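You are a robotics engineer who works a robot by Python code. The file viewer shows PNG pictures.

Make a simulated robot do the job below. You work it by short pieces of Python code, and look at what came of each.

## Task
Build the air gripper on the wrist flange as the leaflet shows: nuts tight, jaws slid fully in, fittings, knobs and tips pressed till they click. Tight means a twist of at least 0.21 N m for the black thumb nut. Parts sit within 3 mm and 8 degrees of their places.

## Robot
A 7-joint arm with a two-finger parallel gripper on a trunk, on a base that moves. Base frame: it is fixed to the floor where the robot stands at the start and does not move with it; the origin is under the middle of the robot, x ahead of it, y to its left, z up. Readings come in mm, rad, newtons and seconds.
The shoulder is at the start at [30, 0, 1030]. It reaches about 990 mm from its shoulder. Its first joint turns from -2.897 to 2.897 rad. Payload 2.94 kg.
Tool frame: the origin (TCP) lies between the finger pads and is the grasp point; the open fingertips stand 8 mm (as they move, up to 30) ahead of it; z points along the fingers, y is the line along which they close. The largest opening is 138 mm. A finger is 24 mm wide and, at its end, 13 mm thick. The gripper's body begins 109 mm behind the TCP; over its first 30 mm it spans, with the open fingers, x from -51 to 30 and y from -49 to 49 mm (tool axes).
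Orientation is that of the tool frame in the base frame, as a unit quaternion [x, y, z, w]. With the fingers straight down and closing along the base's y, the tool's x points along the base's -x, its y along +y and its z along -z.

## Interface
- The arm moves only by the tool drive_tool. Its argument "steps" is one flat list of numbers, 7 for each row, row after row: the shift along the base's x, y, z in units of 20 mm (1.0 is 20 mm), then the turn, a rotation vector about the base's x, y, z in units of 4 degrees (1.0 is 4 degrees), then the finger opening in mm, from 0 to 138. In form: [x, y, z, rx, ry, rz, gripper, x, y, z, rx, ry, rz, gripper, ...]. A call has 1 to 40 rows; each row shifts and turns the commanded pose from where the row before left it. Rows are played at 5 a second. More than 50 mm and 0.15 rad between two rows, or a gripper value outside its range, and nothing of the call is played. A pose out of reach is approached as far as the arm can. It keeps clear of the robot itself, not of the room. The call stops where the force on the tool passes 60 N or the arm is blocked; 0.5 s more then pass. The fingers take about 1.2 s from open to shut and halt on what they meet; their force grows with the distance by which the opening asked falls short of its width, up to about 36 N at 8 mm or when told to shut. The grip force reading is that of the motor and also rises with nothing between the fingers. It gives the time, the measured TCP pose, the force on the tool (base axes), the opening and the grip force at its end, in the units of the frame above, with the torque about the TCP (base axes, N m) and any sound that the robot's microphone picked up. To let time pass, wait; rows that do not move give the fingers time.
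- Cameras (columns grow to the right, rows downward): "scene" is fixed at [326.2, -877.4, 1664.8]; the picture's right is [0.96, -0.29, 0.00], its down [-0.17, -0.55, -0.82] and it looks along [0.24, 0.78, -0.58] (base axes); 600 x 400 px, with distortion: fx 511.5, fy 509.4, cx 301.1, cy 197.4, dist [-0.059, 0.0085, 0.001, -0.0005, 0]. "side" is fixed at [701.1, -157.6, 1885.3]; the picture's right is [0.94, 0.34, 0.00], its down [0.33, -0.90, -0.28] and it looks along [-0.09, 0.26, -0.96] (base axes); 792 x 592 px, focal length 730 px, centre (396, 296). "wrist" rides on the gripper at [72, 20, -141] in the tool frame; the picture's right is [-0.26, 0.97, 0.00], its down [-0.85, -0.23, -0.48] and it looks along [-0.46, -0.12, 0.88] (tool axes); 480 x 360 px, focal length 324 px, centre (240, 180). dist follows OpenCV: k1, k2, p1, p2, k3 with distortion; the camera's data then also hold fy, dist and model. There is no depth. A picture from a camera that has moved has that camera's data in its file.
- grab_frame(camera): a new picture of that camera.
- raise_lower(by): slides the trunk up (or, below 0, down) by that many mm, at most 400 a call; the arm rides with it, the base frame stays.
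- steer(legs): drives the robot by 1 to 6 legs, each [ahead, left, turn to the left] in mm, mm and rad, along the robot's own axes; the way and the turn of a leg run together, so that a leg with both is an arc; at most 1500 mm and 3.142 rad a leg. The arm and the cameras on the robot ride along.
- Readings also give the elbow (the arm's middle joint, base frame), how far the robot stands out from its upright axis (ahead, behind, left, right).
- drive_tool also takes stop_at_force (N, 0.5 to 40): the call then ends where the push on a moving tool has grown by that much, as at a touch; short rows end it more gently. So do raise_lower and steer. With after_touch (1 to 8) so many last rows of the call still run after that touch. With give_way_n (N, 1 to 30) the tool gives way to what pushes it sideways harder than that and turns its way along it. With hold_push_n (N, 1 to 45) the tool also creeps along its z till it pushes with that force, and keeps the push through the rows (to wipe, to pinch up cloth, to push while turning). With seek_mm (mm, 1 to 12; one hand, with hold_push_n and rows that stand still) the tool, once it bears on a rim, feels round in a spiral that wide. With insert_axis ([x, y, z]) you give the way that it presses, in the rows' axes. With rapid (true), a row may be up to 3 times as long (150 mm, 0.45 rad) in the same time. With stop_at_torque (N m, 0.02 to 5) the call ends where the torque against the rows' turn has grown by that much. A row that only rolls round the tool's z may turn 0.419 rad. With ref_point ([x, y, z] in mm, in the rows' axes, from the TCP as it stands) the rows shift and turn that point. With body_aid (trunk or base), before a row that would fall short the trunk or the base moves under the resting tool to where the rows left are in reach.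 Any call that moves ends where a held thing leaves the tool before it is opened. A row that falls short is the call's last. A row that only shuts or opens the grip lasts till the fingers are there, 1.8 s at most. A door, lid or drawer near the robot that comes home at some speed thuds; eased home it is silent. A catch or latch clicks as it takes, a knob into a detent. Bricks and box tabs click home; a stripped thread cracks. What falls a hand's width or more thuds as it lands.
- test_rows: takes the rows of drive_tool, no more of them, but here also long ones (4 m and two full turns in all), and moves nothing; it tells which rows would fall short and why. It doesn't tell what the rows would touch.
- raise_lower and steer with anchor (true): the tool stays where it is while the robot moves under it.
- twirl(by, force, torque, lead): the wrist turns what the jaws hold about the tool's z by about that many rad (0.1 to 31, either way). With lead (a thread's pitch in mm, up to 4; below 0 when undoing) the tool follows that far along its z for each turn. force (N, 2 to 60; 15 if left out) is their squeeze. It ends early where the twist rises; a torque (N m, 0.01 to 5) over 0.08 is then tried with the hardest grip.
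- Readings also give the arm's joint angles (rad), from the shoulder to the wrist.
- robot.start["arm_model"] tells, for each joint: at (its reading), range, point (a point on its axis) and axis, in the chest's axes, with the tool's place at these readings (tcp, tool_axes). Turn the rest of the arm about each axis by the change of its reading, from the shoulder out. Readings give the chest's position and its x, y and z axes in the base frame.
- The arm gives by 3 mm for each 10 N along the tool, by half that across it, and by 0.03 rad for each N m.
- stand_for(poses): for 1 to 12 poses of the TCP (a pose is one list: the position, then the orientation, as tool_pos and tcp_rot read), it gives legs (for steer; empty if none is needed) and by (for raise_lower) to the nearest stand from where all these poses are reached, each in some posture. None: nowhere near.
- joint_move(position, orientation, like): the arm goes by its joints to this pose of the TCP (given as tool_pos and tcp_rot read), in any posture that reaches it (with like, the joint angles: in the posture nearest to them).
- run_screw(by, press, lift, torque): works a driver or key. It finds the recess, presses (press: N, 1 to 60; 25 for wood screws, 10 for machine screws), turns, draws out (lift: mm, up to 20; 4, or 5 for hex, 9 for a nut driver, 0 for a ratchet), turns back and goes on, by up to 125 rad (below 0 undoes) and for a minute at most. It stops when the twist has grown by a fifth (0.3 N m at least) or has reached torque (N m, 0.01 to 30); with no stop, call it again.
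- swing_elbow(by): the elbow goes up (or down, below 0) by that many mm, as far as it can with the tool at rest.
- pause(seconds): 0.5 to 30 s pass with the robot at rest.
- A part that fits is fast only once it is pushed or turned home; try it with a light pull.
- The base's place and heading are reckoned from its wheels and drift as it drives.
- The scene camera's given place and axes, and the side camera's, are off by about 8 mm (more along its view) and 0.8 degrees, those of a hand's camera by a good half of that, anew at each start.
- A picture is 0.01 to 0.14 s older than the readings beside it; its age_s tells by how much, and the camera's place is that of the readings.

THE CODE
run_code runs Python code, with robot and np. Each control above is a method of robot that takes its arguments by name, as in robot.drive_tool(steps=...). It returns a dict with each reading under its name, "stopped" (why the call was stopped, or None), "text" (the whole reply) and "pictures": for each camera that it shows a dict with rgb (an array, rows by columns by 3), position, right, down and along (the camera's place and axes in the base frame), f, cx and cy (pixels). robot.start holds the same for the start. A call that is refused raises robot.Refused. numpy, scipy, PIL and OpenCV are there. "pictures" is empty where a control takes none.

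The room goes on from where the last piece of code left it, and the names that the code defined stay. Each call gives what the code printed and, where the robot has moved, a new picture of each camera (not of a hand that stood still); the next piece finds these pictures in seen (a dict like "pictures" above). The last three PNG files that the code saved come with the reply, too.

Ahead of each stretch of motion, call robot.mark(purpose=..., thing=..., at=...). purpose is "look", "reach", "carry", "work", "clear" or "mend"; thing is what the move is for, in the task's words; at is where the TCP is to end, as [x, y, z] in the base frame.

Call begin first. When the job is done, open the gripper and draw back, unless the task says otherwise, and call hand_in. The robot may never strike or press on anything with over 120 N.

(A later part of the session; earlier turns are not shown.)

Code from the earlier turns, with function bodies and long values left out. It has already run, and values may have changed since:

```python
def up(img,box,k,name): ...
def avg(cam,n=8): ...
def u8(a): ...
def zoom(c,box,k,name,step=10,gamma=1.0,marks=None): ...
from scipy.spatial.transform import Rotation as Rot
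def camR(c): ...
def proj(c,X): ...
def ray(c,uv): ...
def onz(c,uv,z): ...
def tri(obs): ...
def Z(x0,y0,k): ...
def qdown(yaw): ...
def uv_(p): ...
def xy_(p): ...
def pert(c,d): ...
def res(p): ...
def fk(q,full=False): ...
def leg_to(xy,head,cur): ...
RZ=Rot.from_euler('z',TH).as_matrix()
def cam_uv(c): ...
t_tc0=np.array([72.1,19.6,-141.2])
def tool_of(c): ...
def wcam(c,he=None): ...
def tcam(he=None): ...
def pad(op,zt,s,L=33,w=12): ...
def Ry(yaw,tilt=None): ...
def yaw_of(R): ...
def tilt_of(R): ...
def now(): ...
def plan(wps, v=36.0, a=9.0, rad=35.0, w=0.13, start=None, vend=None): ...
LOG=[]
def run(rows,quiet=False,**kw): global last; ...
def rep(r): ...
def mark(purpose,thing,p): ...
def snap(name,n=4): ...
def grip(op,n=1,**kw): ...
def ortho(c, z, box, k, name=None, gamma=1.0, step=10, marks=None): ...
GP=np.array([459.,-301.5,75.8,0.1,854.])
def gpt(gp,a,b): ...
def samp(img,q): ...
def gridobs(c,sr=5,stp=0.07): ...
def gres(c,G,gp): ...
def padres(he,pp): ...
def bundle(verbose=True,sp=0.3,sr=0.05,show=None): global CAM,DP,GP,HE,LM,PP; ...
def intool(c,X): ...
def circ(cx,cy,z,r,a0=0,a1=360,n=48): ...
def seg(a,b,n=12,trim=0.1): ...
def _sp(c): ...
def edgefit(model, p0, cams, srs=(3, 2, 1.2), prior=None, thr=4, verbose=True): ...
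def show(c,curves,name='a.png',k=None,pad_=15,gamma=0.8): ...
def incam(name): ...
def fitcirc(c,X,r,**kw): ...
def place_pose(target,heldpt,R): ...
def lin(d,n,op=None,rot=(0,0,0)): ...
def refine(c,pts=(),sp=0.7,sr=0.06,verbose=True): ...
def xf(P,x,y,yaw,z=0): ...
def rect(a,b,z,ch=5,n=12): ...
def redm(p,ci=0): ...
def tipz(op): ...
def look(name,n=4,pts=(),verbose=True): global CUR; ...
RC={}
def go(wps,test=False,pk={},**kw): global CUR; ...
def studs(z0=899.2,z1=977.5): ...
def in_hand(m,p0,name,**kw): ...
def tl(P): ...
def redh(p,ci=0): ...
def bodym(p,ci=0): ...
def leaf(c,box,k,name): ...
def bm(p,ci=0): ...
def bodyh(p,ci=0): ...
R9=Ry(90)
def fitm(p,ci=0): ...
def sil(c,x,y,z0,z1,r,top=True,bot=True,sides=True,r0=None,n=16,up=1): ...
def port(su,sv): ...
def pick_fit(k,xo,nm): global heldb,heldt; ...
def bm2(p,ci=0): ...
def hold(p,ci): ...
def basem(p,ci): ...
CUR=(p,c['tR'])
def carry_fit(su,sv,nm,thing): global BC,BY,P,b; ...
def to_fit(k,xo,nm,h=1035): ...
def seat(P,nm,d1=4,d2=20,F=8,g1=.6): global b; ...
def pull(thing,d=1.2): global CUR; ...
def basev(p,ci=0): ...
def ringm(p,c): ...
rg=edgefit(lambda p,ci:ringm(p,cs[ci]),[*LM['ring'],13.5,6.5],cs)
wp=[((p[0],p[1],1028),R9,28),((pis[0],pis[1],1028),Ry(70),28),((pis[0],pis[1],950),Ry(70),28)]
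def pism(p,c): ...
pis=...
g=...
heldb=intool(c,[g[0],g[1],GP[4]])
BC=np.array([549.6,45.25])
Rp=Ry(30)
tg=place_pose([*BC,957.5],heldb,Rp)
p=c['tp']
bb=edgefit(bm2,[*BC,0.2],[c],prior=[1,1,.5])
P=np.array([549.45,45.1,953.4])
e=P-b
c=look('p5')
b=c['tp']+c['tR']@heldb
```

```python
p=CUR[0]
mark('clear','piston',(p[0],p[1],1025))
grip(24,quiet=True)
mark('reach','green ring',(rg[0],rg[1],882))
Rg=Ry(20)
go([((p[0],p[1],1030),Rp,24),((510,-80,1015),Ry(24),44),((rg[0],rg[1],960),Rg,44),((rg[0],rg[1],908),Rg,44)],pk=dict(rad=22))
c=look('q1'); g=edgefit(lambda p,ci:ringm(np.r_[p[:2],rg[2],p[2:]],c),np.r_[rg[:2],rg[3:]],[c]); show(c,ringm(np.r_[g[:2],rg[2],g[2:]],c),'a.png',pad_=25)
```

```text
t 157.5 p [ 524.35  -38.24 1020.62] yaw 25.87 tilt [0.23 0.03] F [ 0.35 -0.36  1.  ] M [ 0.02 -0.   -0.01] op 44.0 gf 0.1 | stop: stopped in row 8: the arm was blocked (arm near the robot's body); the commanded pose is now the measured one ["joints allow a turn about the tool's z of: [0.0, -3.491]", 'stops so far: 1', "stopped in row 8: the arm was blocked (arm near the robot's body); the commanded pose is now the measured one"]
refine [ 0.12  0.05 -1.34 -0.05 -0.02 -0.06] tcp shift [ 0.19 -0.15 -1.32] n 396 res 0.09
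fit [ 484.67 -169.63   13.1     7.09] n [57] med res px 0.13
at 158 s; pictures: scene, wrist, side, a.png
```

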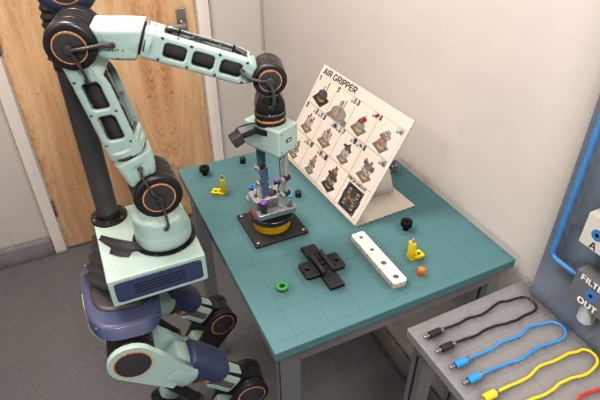

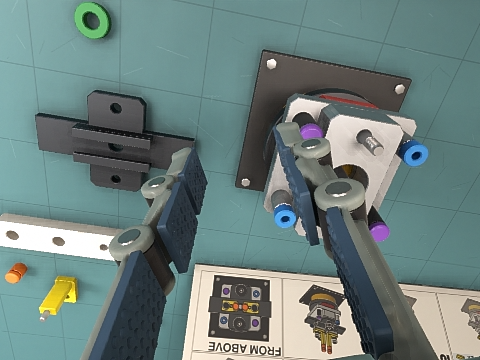

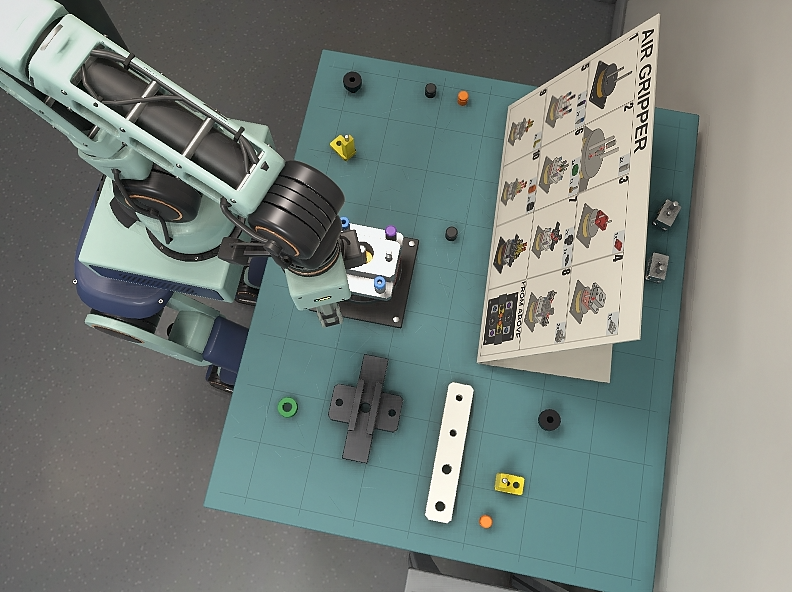

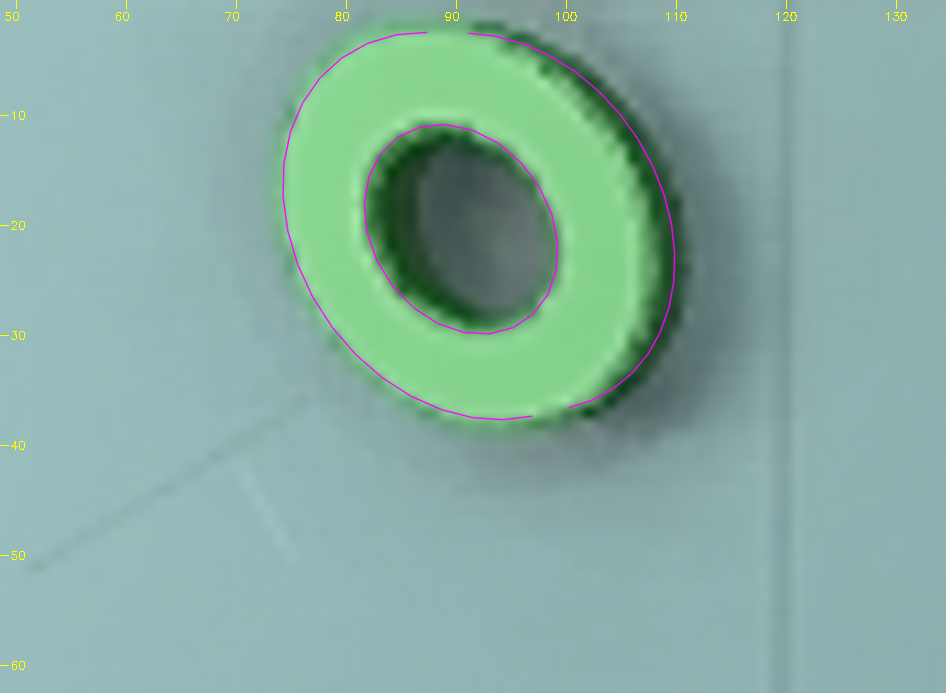

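```python
print(last['text'])
print(uv_(last['elbow']))
sc=avg('scene',3); zoom(sc,(0,0,330,300),4,'a.png',step=20)
for z in(875,):
    print('mast foot',onz(CAM['side'],(150,116),z),onz(CAM['scene'],(107,217),z))
print(tri([(CAM['side'],(150,116)),(CAM['scene'],(107,217))]))
for t in LOG[-45:]:
    L=t.split('\n'); print([l for l in L if l.startswith(('tool_pos','joint ang','elbow'))])
```

```text
time_s: 157.5
tool_pos: [524.4, 40.0, 1019.6]
tcp_rot: [-0.297, 0.955, 0.002, 0.001]
wrist_force: [0.4, -0.3, 1.0]
moment: [0.02, 0.0, -0.01]
opening: 44.0
gripper_force: 0.1
joint angles: [-0.005, -0.326, -0.363, 2.236, -0.119, 1.215, -0.752]
elbow: [188.8, 96.8, 1382.7]
joints allow a turn about the tool's z of: [0.0, -3.491]
trunk travel left (down, up): [-251.0, 203.0]
robot x, y, heading: [240.8, 118.8, 0.149]
stands out: [321.0, 283.0, 283.0, 283.0]
chest position: [242.1, 115.3, 1031.2]
chest axes: [[0.9891, 0.1474, 0.0], [-0.1474, 0.9891, 0.0006], [0.0, -0.0006, 1.0]]
stops so far: 1
stopped in row 8: the arm was blocked (arm near the robot's body); the commanded pose is now the measured one
[ 201.15   67.48 1382.7 ]
mast foot [170.18 224.7  875.  ] [172.37 227.09 875.  ]
(array([172.13, 222.9 , 878.22]), [array([0.2 , 0.18]), array([-0.14, -0.07])])
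['tool_pos: [562.8, 173.0, 972.1]', 'joint angles: [-0.469, -0.175, -0.394, 2.257, -0.077, 1.049, -1.454]', 'elbow: [256.0, 90.1, 1392.6]']
['tool_pos: [562.9, 173.3, 971.7]', 'joint angles: [-0.469, -0.168, -0.394, 2.253, -0.075, 1.047, -1.456]', 'elbow: [256.6, 96.4, 1390.9]']
['tool_pos: [563.3, 173.6, 970.3]', 'joint angles: [-0.469, -0.159, -0.398, 2.255, -0.072, 1.04, -1.459]', 'elbow: [256.8, 94.0, 1389.5]']
['tool_pos: [563.8, 173.2, 970.7]', 'joint angles: [-0.468, -0.168, -0.394, 2.258, -0.075, 1.04, -1.457]', 'elbow: [254.1, 93.8, 1389.0]']
['tool_pos: [563.9, 172.9, 972.1]', 'joint angles: [-0.468, -0.171, -0.394, 2.257, -0.075, 1.045, -1.457]', 'elbow: [254.1, 93.8, 1389.0]']
['tool_pos: [563.8, 173.4, 973.5]', 'joint angles: [-0.468, -0.173, -0.394, 2.253, -0.077, 1.051, -1.456]', 'elbow: [253.8, 91.5, 1389.3]']
['tool_pos: [562.8, 172.3, 983.2]', 'joint angles: [-0.468, -0.187, -0.387, 2.232, -0.08, 1.086, -1.45]', 'elbow: [250.3, 90.4, 1390.1]']
['tool_pos: [562.9, 173.8, 969.3]', 'joint angles: [-0.466, -0.169, -0.391, 2.26, -0.075, 1.04, -1.457]', 'elbow: [254.6, 92.0, 1392.7]']
['tool_pos: [562.6, 174.1, 969.0]', 'joint angles: [-0.466, -0.171, -0.387, 2.264, -0.08, 1.035, -1.449]', 'elbow: [254.5, 94.2, 1391.8]']
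['tool_pos: [562.5, 173.8, 969.3]', 'joint angles: [-0.464, -0.169, -0.389, 2.26, -0.075, 1.042, -1.456]', 'elbow: [255.7, 92.7, 1387.7]']
['tool_pos: [562.4, 173.9, 970.1]', 'joint angles: [-0.464, -0.171, -0.389, 2.258, -0.075, 1.045, -1.456]', 'elbow: [253.1, 93.1, 1387.8]']
['tool_pos: [563.8, 174.6, 971.6]', 'joint angles: [-0.464, -0.173, -0.389, 2.257, -0.075, 1.047, -1.456]', 'elbow: [253.1, 93.1, 1387.8]']
['tool_pos: [562.9, 174.6, 968.9]', 'joint angles: [-0.464, -0.169, -0.389, 2.26, -0.075, 1.04, -1.456]', 'elbow: [255.3, 92.3, 1389.6]']
['tool_pos: [562.9, 174.5, 968.9]', 'joint angles: [-0.464, -0.169, -0.389, 2.26, -0.075, 1.04, -1.456]', 'elbow: [255.3, 92.3, 1389.6]']
['tool_pos: [730.1, -3.1, 933.9]', 'joint angles: [-0.108, 0.419, -0.656, 1.759, 0.288, 1.061, -2.22]', 'elbow: [444.8, 145.2, 1349.0]']
['tool_pos: [729.4, -0.6, 910.8]', 'joint angles: [-0.091, 0.449, -0.635, 1.789, 0.309, 1.005, -2.238]', 'elbow: [447.6, 144.6, 1341.5]']
['tool_pos: [729.4, -0.4, 910.7]', 'joint angles: [-0.091, 0.449, -0.634, 1.789, 0.307, 1.005, -2.243]', 'elbow: [447.6, 144.6, 1341.5]']
['tool_pos: [576.4, 92.4, 991.7]', 'joint angles: [-0.342, -0.183, -0.522, 2.194, -0.103, 1.107, -1.696]', 'elbow: [248.5, 88.0, 1388.9]']
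['tool_pos: [577.0, 94.7, 986.1]', 'joint angles: [-0.344, -0.178, -0.518, 2.206, -0.099, 1.089, -1.691]', 'elbow: [249.1, 90.7, 1391.3]']
['tool_pos: [575.7, 94.1, 972.1]', 'joint angles: [-0.34, -0.161, -0.525, 2.236, -0.093, 1.044, -1.703]', 'elbow: [256.4, 89.2, 1389.6]']
['tool_pos: [573.7, 93.1, 971.8]', 'joint angles: [-0.34, -0.162, -0.527, 2.236, -0.094, 1.044, -1.705]', 'elbow: [256.4, 89.2, 1389.6]']
['tool_pos: [575.7, 92.2, 973.5]', 'joint angles: [-0.34, -0.162, -0.527, 2.234, -0.094, 1.047, -1.703]', 'elbow: [256.4, 89.2, 1389.6]']
['tool_pos: [734.9, -45.2, 936.9]', 'joint angles: [0.007, 0.468, -0.641, 1.679, 0.307, 1.103, -2.316]', 'elbow: [459.6, 124.9, 1338.8]']
['tool_pos: [734.6, -43.9, 910.5]', 'joint angles: [-0.003, 0.503, -0.651, 1.721, 0.349, 1.033, -2.339]', 'elbow: [471.9, 128.0, 1332.3]']
['tool_pos: [734.6, -44.0, 910.3]', 'joint angles: [-0.003, 0.503, -0.649, 1.721, 0.349, 1.031, -2.339]', 'elbow: [471.9, 128.0, 1332.3]']
['tool_pos: [496.5, 164.8, 990.4]', 'joint angles: [-0.415, -0.4, -0.281, 2.381, -0.119, 1.154, -1.368]', 'elbow: [183.7, 54.3, 1373.6]']
['tool_pos: [499.2, 164.6, 986.9]', 'joint angles: [-0.414, -0.393, -0.286, 2.386, -0.119, 1.141, -1.372]', 'elbow: [184.8, 54.4, 1377.3]']
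['tool_pos: [497.1, 161.8, 971.0]', 'joint angles: [-0.412, -0.377, -0.295, 2.421, -0.12, 1.089, -1.379]', 'elbow: [190.3, 58.9, 1378.0]']
['tool_pos: [497.1, 161.7, 971.1]', 'joint angles: [-0.412, -0.377, -0.295, 2.421, -0.12, 1.089, -1.379]', 'elbow: [190.3, 58.9, 1378.0]']
['tool_pos: [497.8, 162.1, 973.2]', 'joint angles: [-0.412, -0.379, -0.295, 2.417, -0.12, 1.093, -1.379]', 'elbow: [188.9, 57.7, 1378.0]']
['tool_pos: [751.2, -151.8, 932.8]', 'joint angles: [0.213, 0.648, -0.691, 1.438, 0.424, 1.21, -2.532]', 'elbow: [508.4, 83.3, 1299.6]']
['tool_pos: [751.4, -150.1, 910.1]', 'joint angles: [0.22, 0.667, -0.672, 1.473, 0.435, 1.154, -2.539]', 'elbow: [513.8, 80.6, 1296.1]']
['tool_pos: [751.3, -150.1, 910.1]', 'joint angles: [0.22, 0.667, -0.672, 1.473, 0.436, 1.154, -2.539]', 'elbow: [513.8, 80.6, 1296.1]']
['tool_pos: [512.0, 81.1, 991.0]', 'joint angles: [-0.3, -0.396, -0.475, 2.351, -0.192, 1.155, -1.641]', 'elbow: [179.6, 55.3, 1374.5]']
['tool_pos: [510.9, 81.9, 987.8]', 'joint angles: [-0.302, -0.393, -0.471, 2.36, -0.19, 1.143, -1.634]', 'elbow: [178.7, 57.0, 1374.1]']
['tool_pos: [510.2, 83.5, 972.3]', 'joint angles: [-0.3, -0.375, -0.48, 2.395, -0.19, 1.091, -1.637]', 'elbow: [182.8, 61.5, 1373.9]']
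['tool_pos: [508.6, 83.7, 971.7]', 'joint angles: [-0.3, -0.379, -0.478, 2.398, -0.192, 1.091, -1.635]', 'elbow: [182.3, 61.2, 1375.8]']
['tool_pos: [464.7, 246.6, 951.2]', 'joint angles: [-0.34, -0.323, 0.079, 2.464, 0.026, 0.998, -0.824]', 'elbow: [199.6, 85.3, 1379.6]']
['tool_pos: [465.3, 249.2, 925.8]', 'joint angles: [-0.342, -0.278, 0.089, 2.51, 0.026, 0.909, -0.813]', 'elbow: [211.2, 92.5, 1385.1]']
['tool_pos: [465.5, 249.0, 925.8]', 'joint angles: [-0.342, -0.272, 0.082, 2.506, 0.031, 0.913, -0.824]', 'elbow: [213.4, 90.7, 1386.9]']
['tool_pos: [535.0, 128.7, 1033.5]', 'joint angles: [-0.11, -0.33, -0.176, 2.213, -0.059, 1.246, -0.567]', 'elbow: [192.7, 95.3, 1380.3]']
['tool_pos: [535.2, 128.4, 1031.6]', 'joint angles: [-0.108, -0.325, -0.18, 2.215, -0.059, 1.239, -0.571]', 'elbow: [195.3, 92.7, 1383.7]']
['tool_pos: [537.1, 127.0, 989.8]', 'joint angles: [-0.105, -0.283, -0.192, 2.307, -0.058, 1.103, -0.581]', 'elbow: [211.1, 98.7, 1387.0]']
['tool_pos: [537.1, 127.0, 989.7]', 'joint angles: [-0.105, -0.283, -0.192, 2.309, -0.058, 1.103, -0.583]', 'elbow: [211.1, 98.7, 1387.0]']
['tool_pos: [524.4, 40.0, 1019.6]', 'joint angles: [-0.005, -0.326, -0.363, 2.236, -0.119, 1.215, -0.752]', 'elbow: [188.8, 96.8, 1382.7]']
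at 158 s; pictures: a.png
```

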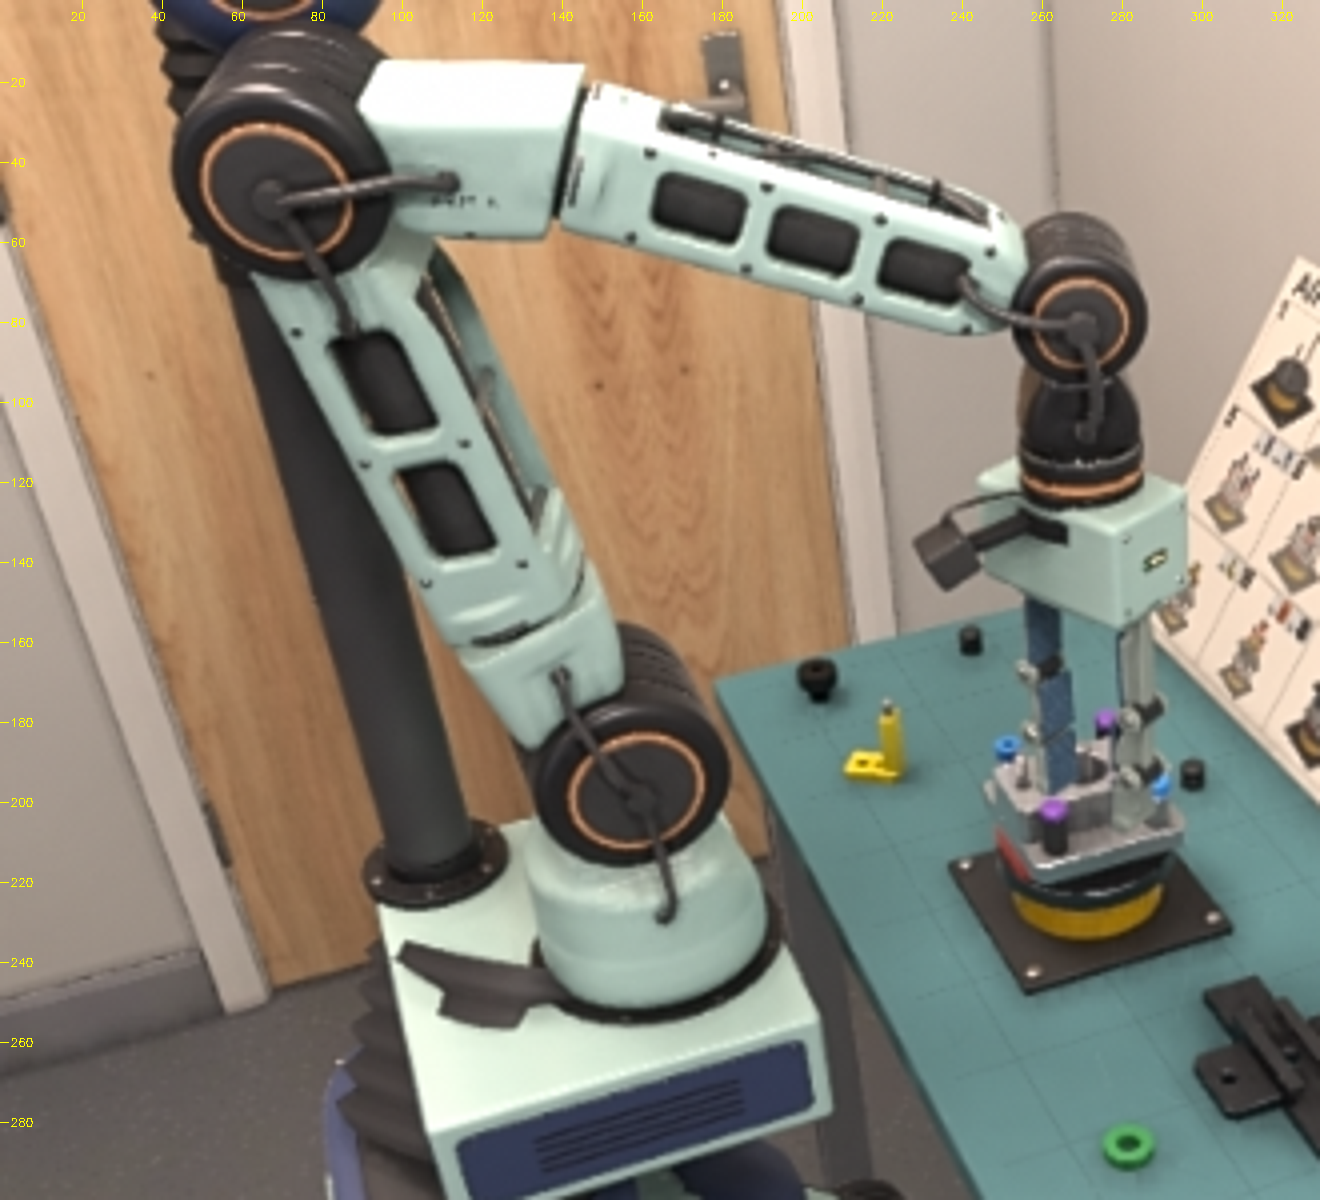

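```python
def ok(wps,pk={}):
    rows,_=plan(wps,start=CUR,**pk); t=robot.test_rows(steps=[float(x) for x in rows[:40].ravel()])['text']
    if t.strip()!='every row is in reach': print('TEST:',t)
    return t.strip()=='every row is in reach'
wp=[((535,-110,990),Ry(22),44),((rg[0],rg[1],945),Rg,44),((rg[0],rg[1],908),Rg,44)]
pk=dict(rad=25,v=28,a=7)
if ok(wp,pk):
    go(wp,pk=pk); print(last['joint angles'],uv_(last['elbow']))
    c=look('q1'); g=edgefit(lambda p,ci:ringm(np.r_[p[:2],rg[2],p[2:]],c),np.r_[rg[:2],rg[3:]],[c]); show(c,ringm(np.r_[g[:2],rg[2],g[2:]],c),'a.png',pad_=25)
```

```text
t 158.5 p [ 524.62  -43.93 1016.82] yaw 25.67 tilt [0.22 0.1 ] F [ 0.07 -0.21  0.1 ] M [0.04 0.02 0.03] op 44.0 gf 0.1 | stop: stopped in row 3: the arm was blocked (arm near the robot's body); the commanded pose is now the measured one ["joints allow a turn about the tool's z of: [0.0, -3.316]", 'stops so far: 2', "stopped in row 3: the arm was blocked (arm near the robot's body); the commanded pose is now the measured one"]
[0.0, -0.314, -0.379, 2.234, -0.12, 1.206, -0.768] [ 204.32   65.69 1383.2 ]
refine [ 0.61 -0.11 -0.23 -0.02 -0.04 -0.07] tcp shift [ 0.73 -0.24 -0.19] n 394 res 0.09
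fit [ 484.38 -169.27   13.63    6.91] n [64] med res px 0.23
at 158 s; pictures: scene, wrist, side, a.png
```

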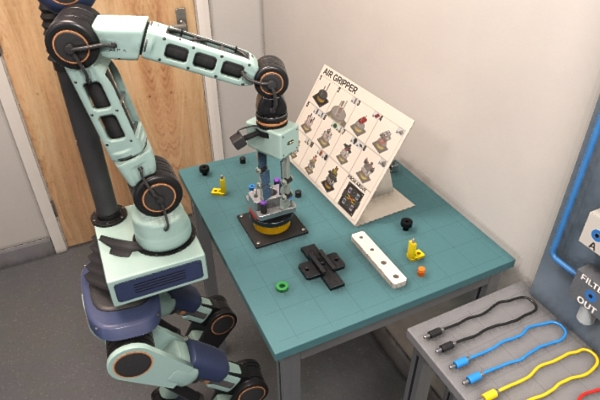

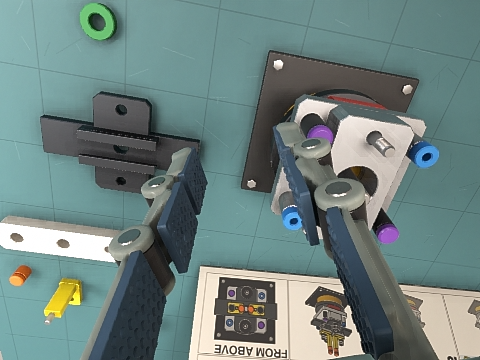

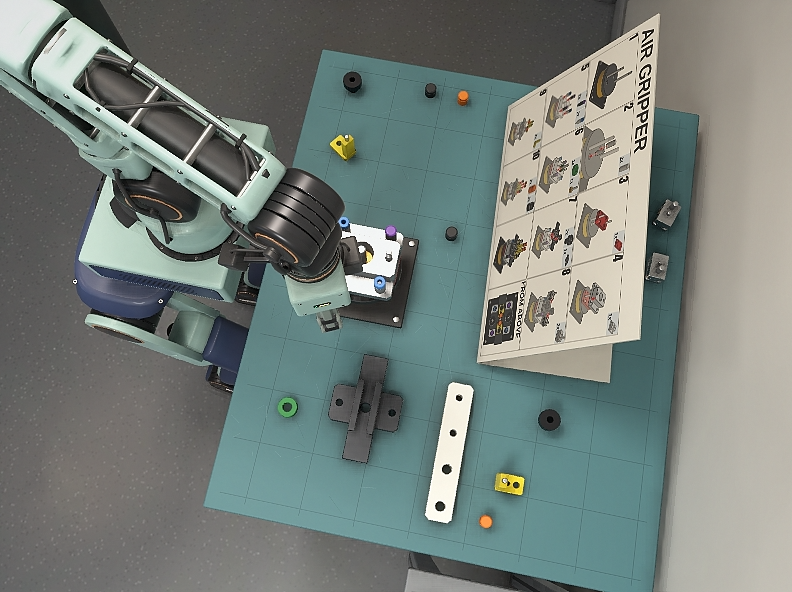

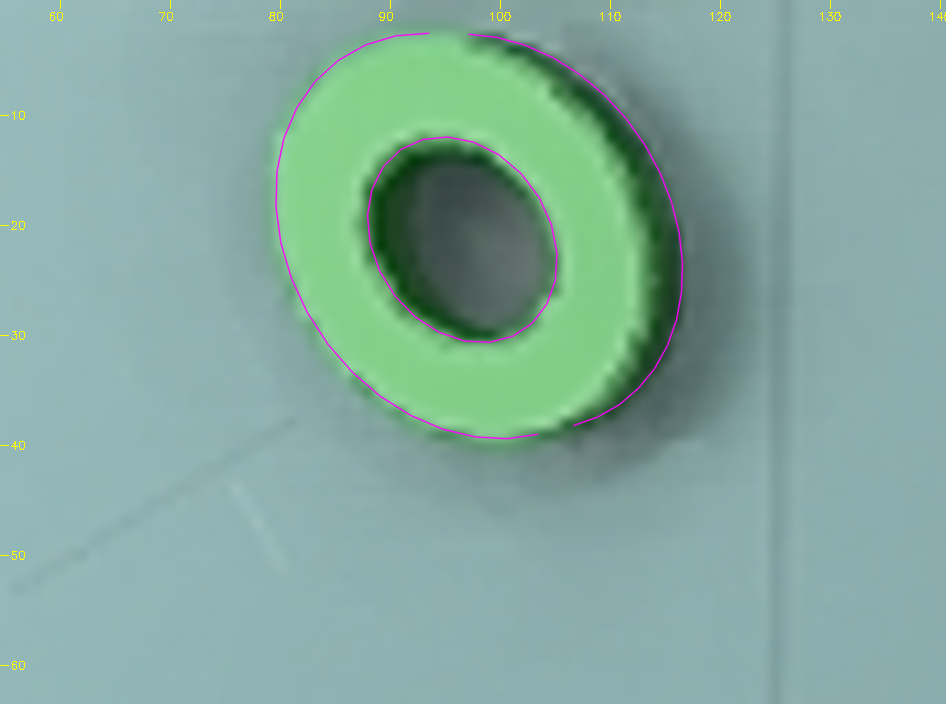

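```python
def chest():
    r=last; Rc=RZ.T@np.array(r['chest axes']).T; return uv_(r['chest position']),Rc
def jac(q):
    t,R,pts=fk(q,True); J=np.zeros((6,7))
    for i in range(7):
        d=np.zeros(7); d[i]=1e-5; t2,R2=fk(q+d); J[:3,i]=(t2-t)/1e-5/1000; J[3:,i]=Rot.from_matrix(R2@R.T).as_rotvec()/1e-5
    return t,R,pts,J
def simik(q,path,ch=None,W=None,k0=0,qr=None):
    pc,Rc=ch or chest(); q=np.array(q,float); out=[]; W=np.ones(7) if W is None else W
    for p,R in path:
        pt=Rc.T@(np.array(p)-pc); Rt=Rc.T@R
        for it in range(3):
            t,Rq,pts,J=jac(q); e=np.r_[(pt-t)/1000,Rot.from_matrix(Rt@Rq.T).as_rotvec()]
            Jp=(W[:,None]*J.T)@np.linalg.inv(J@(W[:,None]*J.T)+1e-6*np.eye(6)); q=q+Jp@e
            if k0: q=q+k0*(np.eye(7)-Jp@J)@(qr-q)
        out.append(np.r_[q,Rc@fk(q,True)[2][3]+pc])
    return np.array(out)
def poses(wps,start,pk={}):
    rows,path=plan(wps,start=start,**pk); R=start[1]; o=[]
    for r_,p in zip(rows,path):
        R=Rot.from_rotvec(RZ.T@np.radians(r_[3:6]*4)).as_matrix()@R; o.append((p,R))
    return o
# replay: second purple plug -> piston
o=simik([-0.3,-0.379,-0.478,2.398,-0.192,1.091,-1.635],poses([((516.5,5.6,1028),R9,28),((496.7,174.7,1028),Ry(70),28),((496.7,174.7,950),Ry(70),28)],(np.array([516.5,5.6,972]),R9),dict(rad=22)))
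print(o[-1],'real [-0.34,-0.323,0.079,2.464,0.026,0.998,-0.824]')
o=simik([-0.342,-0.272,0.082,2.506,0.031,0.913,-0.824],poses([((496,175.7,1066),Ry(60),0),((549.5,45.5,1070),Ry(30),0),((549.5,45.5,1033),Ry(30),0)],(np.array([496,175.7,925.5]),Ry(70)),dict(rad=22)))
print(o[-1],'real [-0.11,-0.33,-0.176,2.213,-0.059,1.246,-0.567]')
o=simik([-0.464,-0.169,-0.389,2.26,-0.075,1.04,-1.456],poses([((582.5,86.5,1035),R9,0),((650,-70,1020),R9,0),((720,-112,985),R9,0),((720,-112,935),R9,0)],(np.array([582.5,86.5,970]),R9),dict(rad=28)))
print(o[-1],'real [-0.108,0.419,-0.656,1.759,0.288,1.061,-2.22]')
```

```text
[  -0.34   -0.32    0.08    2.47    0.03    1.     -0.83  208.86   53.32 1383.46] real [-0.34,-0.323,0.079,2.464,0.026,0.998,-0.824]
[  -0.07   -0.32   -0.15    2.21   -0.05    1.25   -0.58  207.51   67.12 1383.86] real [-0.11,-0.33,-0.176,2.213,-0.059,1.246,-0.567]
[  -0.13    0.42   -0.68    1.76    0.3     1.06   -2.23  460.06   77.98 1348.59] real [-0.108,0.419,-0.656,1.759,0.288,1.061,-2.22]
at 158 s; pictures: none, as the robot has not moved
```

```python
def mastd(o,ch=None):
    pc,Rc=ch or chest(); m=pc+Rc@np.array([-85,143,0]); return np.linalg.norm(o[:,7:9]-m[:2],axis=1)
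def sim(wps,pk={},q=None,start=None,ch=None,verbose=True):
    o=simik(last['joint angles'] if q is None else q,poses(wps,start or CUR,pk),ch); d=mastd(o,ch)
    if verbose: print('mast',np.round(d).astype(int).tolist(),'q end',o[-1,:7],'elbow',o[-1,7:],'q4max %.2f'%o[:,3].max())
    return o
print(chest()[0],np.linalg.norm(np.array([204.3,65.7])-[172,223]))
for yw in(26,55):
    o=sim([((560,-90,1000),Ry(26+(yw-26)*.7),44),((rg[0],rg[1],945),Ry(yw),44),((rg[0],rg[1],882),Ry(yw),44)],dict(rad=25))
    o2=sim([((rg[0],rg[1],940),Ry(yw),0),((560,-60,1030),Ry(55),0),((550,45,1035),Ry(55),0),((550,45,985),Ry(55),0)],dict(rad=25),q=o[-1,:7],start=(np.array([rg[0],rg[1],882]),Ry(yw)))
```

```text
[ 256.76   78.08 1031.2 ] 160.58200397304802
mast [161, 165, 175, 184, 185, 188, 195, 209, 224, 235, 239] q end [ 0.16  0.08 -0.75  2.34  0.08  0.75 -1.43] elbow [ 334.92   46.14 1388.18] q4max 2.34
mast [235, 224, 210, 194, 184, 179, 176, 176, 174, 171, 170, 170, 170, 171, 171] q end [-0.18 -0.28 -0.25  2.31 -0.08  1.1  -0.99] elbow [ 223.37   57.73 1386.64] q4max 2.34
mast [161, 164, 169, 178, 186, 187, 189, 195, 209, 224, 235, 239] q end [ 0.09  0.08 -0.83  2.34  0.09  0.75 -1.95] elbow [ 337.27   47.98 1388.01] q4max 2.34
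mast [235, 224, 210, 195, 186, 181, 179, 178, 176, 173, 172, 172, 172, 173, 173] q end [-0.2  -0.28 -0.27  2.31 -0.08  1.1  -0.99] elbow [ 223.26   55.99 1386.52] q4max 2.34
at 158 s; pictures: none, as the robot has not moved
```

```python
Rg=Ry(55)
wp=[((565,-75,1005),Ry(42),44),((rg[0],rg[1],945),Rg,44),((rg[0],rg[1],908),Rg,44)]
sim(wp,dict(rad=25))
go(wp,pk=dict(rad=25)); print(last['joint angles'],uv_(last['elbow']))
c=look('q1'); g=edgefit(lambda p,ci:ringm(np.r_[p[:2],rg[2],p[2:]],c),np.r_[rg[:2],rg[3:]],[c]); show(c,ringm(np.r_[g[:2],rg[2],g[2:]],c),'a.png',pad_=25)
```

```text
mast [161, 165, 171, 181, 184, 185, 189, 196, 206, 215, 219] q end [ 0.07  0.   -0.82  2.31  0.    0.83 -1.86] elbow [ 309.73   51.03 1391.08] q4max 2.31
t 159.5 p [ 529.14  -47.4  1014.75] yaw 27.43 tilt [0.18 0.08] F [0.67 1.11 0.1 ] M [-0.01  0.01  0.03] op 44.0 gf 0.1 | stop: stopped in row 3: the arm was blocked (arm near the robot's body); the commanded pose is now the measured one ["joints allow a turn about the tool's z of: [0.0, -3.316]", 'stops so far: 3', "stopped in row 3: the arm was blocked (arm near the robot's body); the commanded pose is now the measured one"]
[-0.007, -0.297, -0.394, 2.225, -0.117, 1.196, -0.81] [ 208.96   65.59 1384.4 ]
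refine [ 0.47 -0.16 -0.06  0.04 -0.08 -0.03] tcp shift [ 0.67 -0.11  0.05] n 368 res 0.10
fit [ 484.33 -169.5    13.47    7.04] n [44] med res px 0.18
at 160 s; pictures: scene, wrist, side, a.png
```

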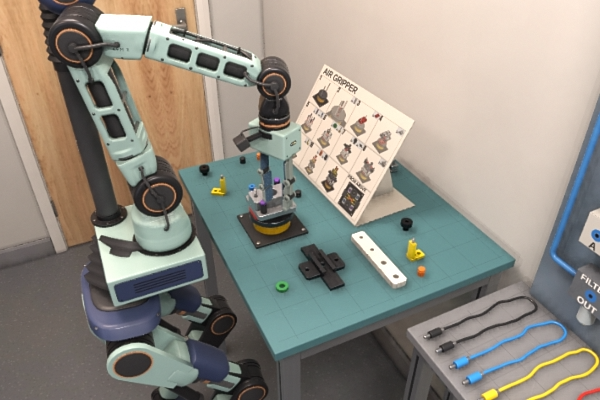

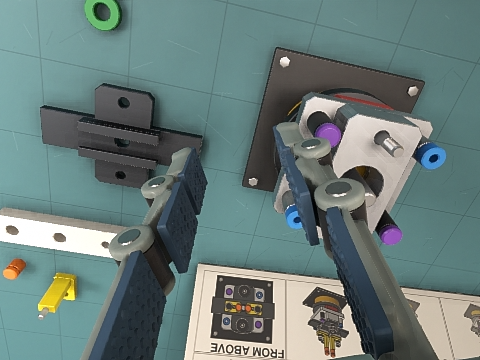

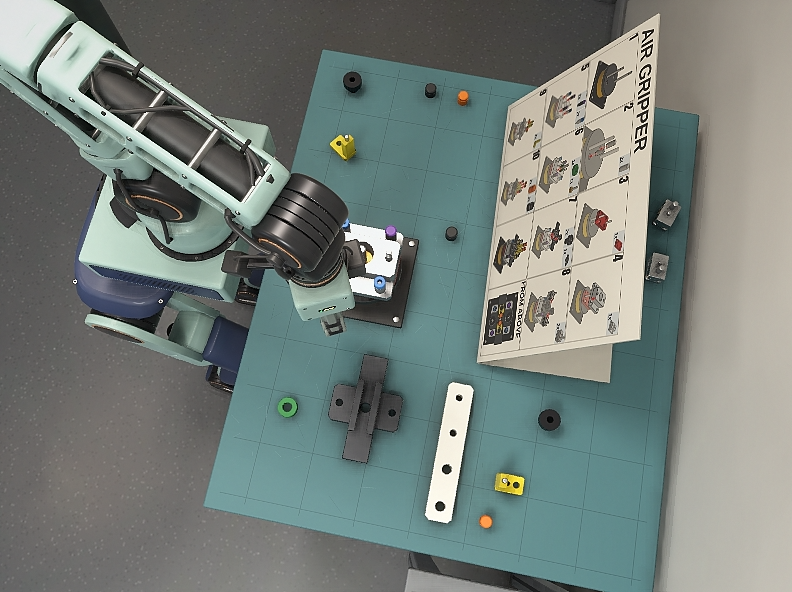

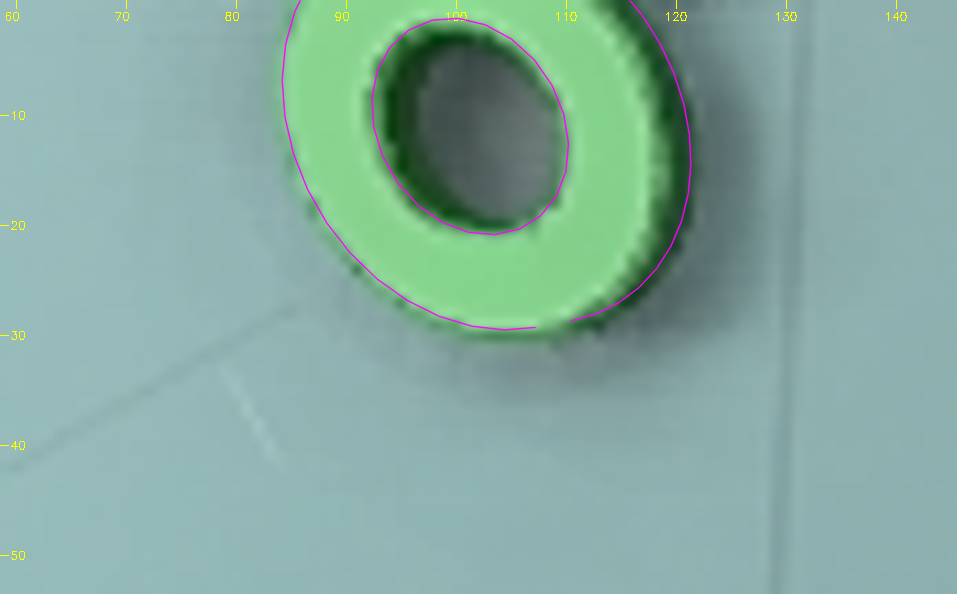

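```python
import re,ast
def parse(t):
    d={}
    for l in t.split('\n'):
        if ': ' in l:
            k,v=l.split(': ',1)
            try: d[k]=ast.literal_eval(v)
            except Exception: pass
    return d
seenq=set(); I3=(np.zeros(3),np.eye(3))
for t in LOG:
    d=parse(t); al=d.get("joints allow a turn about the tool's z of")
    if not al: continue
    q=np.array(d['joint angles']); key=tuple(np.round(q/0.15).astype(int))
    if key in seenq: continue
    seenq.add(key); t0_,R_=fk(q)
    for a in al:
        a2=a+np.sign(a if a else 1)*.087; n=int(abs(a2)/.1)+1
        o=simik(q,[(t0_,R_@Rot.from_rotvec([0,0,a2*(i+1)/n]).as_matrix()) for i in range(n)],I3)[-1]
        if abs(o[6])<2.85:
            tt,RR,pts=fk(o[:7],True); cam=tt+RR@t_tc0
            print('%5.2f'%a,'q',o[:7],'elb',o[7:].round(0),'mast %.0f'%np.linalg.norm(o[7:9]-[-85,143]),'cam',cam.round(0))
```

```text
0.52 q [-0.14 -0.23 -0.17  2.16 -0.04  1.2   1.44] elb [-17. -12. 358.] mast 169 cam [332.  56. 133.]
 0.35 q [-0.17 -0.15 -0.2   2.32 -0.04  0.96  1.26] elb [ 12. -10. 361.] mast 181 cam [317.  59.  58.]
 0.17 q [-0.19 -0.12 -0.23  2.36 -0.04  0.9   1.08] elb [ 22.  -9. 361.] mast 186 cam [303.  57.  40.]
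 1.40 q [ 0.01 -0.38 -0.14  2.28 -0.05  1.24 -0.91] elb [-71.  -4. 347.] mast 148 cam [203. -84. 135.]
 1.22 q [-0.09 -0.29 -0.24  2.45 -0.08  0.97 -1.06] elb [-39. -14. 355.] mast 164 cam [211. -96.  56.]
 1.40 q [-0.06 -0.28 -0.21  2.45 -0.07  0.96 -0.89] elb [-37. -11. 355.] mast 161 cam [203. -83.  53.]
 2.27 q [-0.06 -0.3  -0.14  2.24 -0.04  1.19  2.3 ] elb [-43.  -9. 354.] mast 158 cam [359.   8. 126.]
 2.27 q [-0.16 -0.22 -0.25  2.38 -0.07  0.97  2.3 ] elb [-13. -16. 359.] mast 174 cam [359.   6.  59.]
 2.44 q [-0.17 -0.19 -0.26  2.41 -0.06  0.91  2.47] elb [ -3. -15. 360.] mast 178 cam [364.  -5.  41.]
 1.57 q [-0.08 -0.31 -0.16  2.21 -0.05  1.24  1.6 ] elb [-47. -11. 353.] mast 159 cam [319.  38. 139.]
 1.40 q [-0.15 -0.24 -0.24  2.36 -0.06  1.01  1.43] elb [-20. -16. 358.] mast 172 cam [307.  41.  70.]
 2.27 q [-0.19 -0.19 -0.14  2.2  -0.03  1.13  0.85] elb [ -2. -11. 360.] mast 175 cam [290.  75. 109.]
 2.09 q [-0.23 -0.16 -0.18  2.26 -0.03  1.05  0.68] elb [  7. -12. 361.] mast 180 cam [278.  67.  84.]
 2.27 q [-0.22 -0.16 -0.17  2.25 -0.03  1.04  0.85] elb [  9. -11. 361.] mast 180 cam [290.  75.  83.]
 2.09 q [-0.09 -0.16 -0.3   2.19 -0.06  1.1   0.43] elb [  5. -13. 361.] mast 179 cam [279. -16. 103.]
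 1.75 q [-0.15 -0.15 -0.35  2.24 -0.06  1.04  0.09] elb [ 11. -15. 361.] mast 185 cam [262. -34.  83.]
 1.40 q [-0.07 -0.38 -0.02  2.38 -0.01  1.15 -0.03] elb [-71.  -8. 347.] mast 152 cam [186.  23. 102.]
 1.40 q [-0.08 -0.36 -0.04  2.42 -0.01  1.08 -0.03] elb [-63.  -9. 349.] mast 154 cam [187.  22.  83.]
 1.40 q [ 0.04 -0.35 -0.22  2.35 -0.08  1.14 -0.3 ] elb [-63.  -4. 350.] mast 149 cam [188. -62. 102.]
 1.22 q [-0.01 -0.34 -0.25  2.39 -0.09  1.08 -0.45] elb [-57.  -9. 351.] mast 155 cam [186. -72.  83.]
 1.22 q [-0.01 -0.34 -0.25  2.4  -0.09  1.07 -0.45] elb [-59.  -9. 351.] mast 154 cam [185. -72.  83.]
 0.35 q [-0.25 -0.33  0.15  2.46  0.05  1.   -0.42] elb [-52. -16. 352.] mast 162 cam [176.  60.  61.]
 0.17 q [-0.29 -0.28  0.13  2.51  0.04  0.91 -0.57] elb [-35. -15. 355.] mast 166 cam [182.  51.  37.]
 0.17 q [-0.06 -0.33 -0.14  2.21 -0.05  1.25 -0.32] elb [-53. -10. 352.] mast 156 cam [216. -30. 144.]
 0.00 q [-0.09 -0.28 -0.18  2.31 -0.05  1.1  -0.5 ] elb [-37. -12. 355.] mast 162 cam [219. -46.  99.]
 0.00 q [ 0.01 -0.32 -0.35  2.24 -0.11  1.21 -0.67] elb [-54. -11. 352.] mast 157 cam [ 194. -123.  130.]
 0.00 q [ 0.02 -0.31 -0.37  2.23 -0.12  1.21 -0.69] elb [-50. -11. 352.] mast 158 cam [ 195. -129.  127.]
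at 160 s; pictures: none, as the robot has not moved
```

```python
def swing_sim(q,dz):
    q=np.array(q,float); t0_,R_,pts=fk(q,True); z0=pts[3][2]
    for i in range(400):
        t,R,pts,J=jac(q); n=np.linalg.svd(J)[2][-1]
        if (fk(q+n*1e-3,True)[2][3][2]-pts[3][2])*dz<0: n=-n
        qn=simik(q+n*0.01,[(t0_,R_)],I3)[-1]
        if (qn[9]-pts[3][2])*dz<=0: break
        q=qn[:7]
        if abs(qn[9]-z0)>=abs(dz): break
    return q,fk(q,True)[2][3]
print(fk(np.array(last['joint angles']),True)[2][3])
for dz in(-5,-10,-20): print(dz,*swing_sim(last['joint angles'],dz))
def sim(wps,pk={},q=None,start=None,ch=None,verbose=True):
    ch=ch or chest(); o=simik(last['joint angles'] if q is None else q,poses(wps,start or CUR,pk),ch); e=(o[:,7:]-ch[0])@ch[1]
    if verbose: print('elbow x',np.round(e[:,0]).astype(int).tolist(),'\n      y',np.round(e[:,1]).astype(int).tolist(),'q end',o[-1,:7],'q4max %.2f'%o[:,3].max())
    return o
o=sim(wp,dict(rad=25))
q2=swing_sim(last['joint angles'],-10)[0]
o=sim(wp,dict(rad=25),q=q2)
o2=sim([((rg[0],rg[1],940),Rg,0),((560,-60,1030),Ry(55),0),((550,45,1035),Ry(55),0),((550,45,985),Ry(55),0)],dict(rad=25),q=o[-1,:7],start=(np.array([rg[0],rg[1],908]),Rg))
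```

```text
[-45.1  -13.69 353.48]
-5 [-0.28 -0.34 -0.6   2.23 -0.2   1.21 -0.71] [-55.81 -44.64 348.45]
-10 [-0.43 -0.38 -0.71  2.23 -0.26  1.23 -0.63] [-61.76 -66.37 343.43]
-20 [-0.61 -0.46 -0.82  2.23 -0.34  1.26 -0.53] [ -68.48 -100.08  333.25]
elbow x [-42, -33, -17, -1, 1, 2, 8, 19, 35, 48, 53] 
      y [-14, -15, -17, -18, -19, -20, -21, -23, -25, -26, -27] q end [ 0.07  0.   -0.82  2.31  0.    0.83 -1.86] q4max 2.31
elbow x [-59, -50, -34, -19, -22, -29, -33, -32, -20, -9, -6] 
      y [-66, -65, -63, -60, -63, -68, -72, -76, -77, -78, -80] q end [-0.74 -0.23 -1.53  2.31 -0.3   0.87 -1.55] q4max 2.31
elbow x [-9, -16, -27, -34, -39, -38, -34, -37, -45, -49, -47, -41, -37, -35] 
      y [-77, -73, -69, -67, -66, -65, -63, -64, -66, -68, -67, -64, -62, -61] q end [-0.55 -0.32 -0.55  2.31 -0.19  1.11 -0.86] q4max 2.31
at 160 s; pictures: none, as the robot has not moved
```

```python
mark('mend','elbow away from the head',CUR[0])
last=robot.swing_elbow(by=-8); print(last['text']); print(fk(np.array(last['joint angles']),True)[2][3])
c=look('q1b')
```

```text
time_s: 160.4
tool_pos: [530.8, 32.8, 1014.9]
tcp_rot: [-0.31, 0.951, 0.002, 0.0]
wrist_force: [0.4, 0.8, -0.3]
moment: [-0.03, 0.02, 0.02]
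opening: 44.0
gripper_force: 0.0
joint angles: [-0.204, -0.326, -0.546, 2.225, -0.175, 1.206, -0.738]
elbow: [194.7, 74.2, 1380.0]
trunk travel left (down, up): [-251.0, 203.0]
robot x, y, heading: [240.9, 118.8, 0.149]
stands out: [326.0, 283.0, 283.0, 283.0]
chest position: [242.0, 115.7, 1031.2]
chest axes: [[0.9891, 0.1474, 0.0], [-0.1474, 0.9891, 0.0001], [0.0, -0.0001, 1.0]]
stops so far: 3
[-52.21 -35.18 350.39]
refine [ 0.49 -0.13 -0.12  0.04 -0.06 -0.05] tcp shift [ 0.66 -0.1  -0.03] n 371 res 0.10
at 160 s; pictures: scene, wrist, side
```

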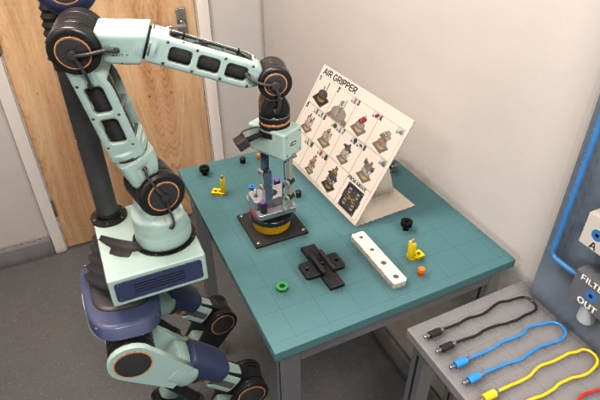

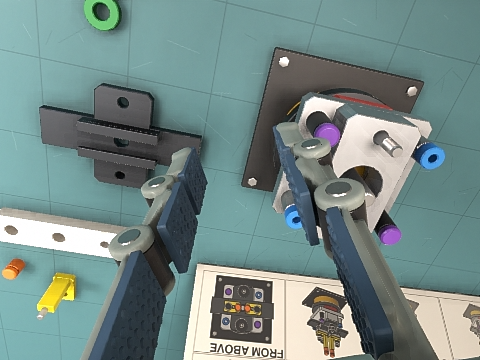

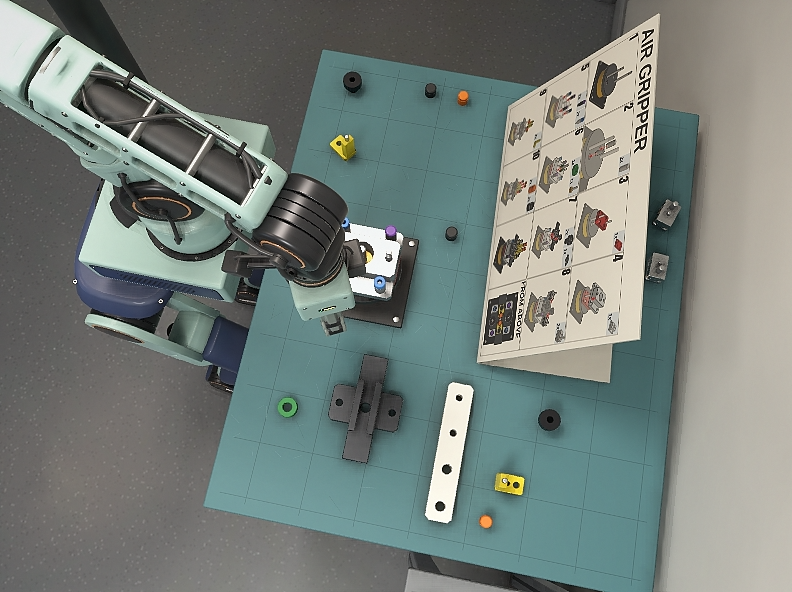

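```python
mark('reach','green ring',(rg[0],rg[1],882))
wp=[((545,-110,990),Ry(45),44),((rg[0],rg[1],945),Rg,44),((rg[0],rg[1],908),Rg,44)]
pk=dict(rad=25,v=30,a=7)
o=sim(wp,pk)
if ok(wp,pk):
    go(wp,pk=pk); print(last['joint angles'],fk(np.array(last['joint angles']),True)[2][3])
    c=look('q1'); g=edgefit(lambda p,ci:ringm(np.r_[p[:2],rg[2],p[2:]],c),np.r_[rg[:2],rg[3:]],[c]); show(c,ringm(np.r_[g[:2],rg[2],g[2:]],c),'a.png',pad_=25)
```

```text
elbow x [-50, -43, -31, -13, -2, -2, 2, 14, 33, 48, 54] 
      y [-35, -36, -36, -35, -34, -35, -35, -34, -30, -27, -26] q end [-0.21  0.01 -1.11  2.31  0.01  0.83 -1.87] q4max 2.31
t 162.8 p [ 483.94 -169.6   908.61] yaw 54.73 tilt [-0.1   0.31] F [ 0.45 -0.37  0.6 ] M [-0.02  0.02 -0.01] op 44.0 gf 0.0 | stop: None ["joints allow a turn about the tool's z of: [6.109, -1.047]", 'stops so far: 3']
[-0.176, 0.003, -1.07, 2.306, -0.002, 0.834, -1.852] [ 52.46 -26.51 359.95]
refine [-0.31  0.24 -0.29 -0.03 -0.15  0.07] tcp shift [-0.02  0.23 -0.17] n 197 res 0.04
fit [ 484.43 -169.44   13.58    6.65] n [63] med res px 0.19
at 163 s; pictures: scene, wrist, side, a.png
```

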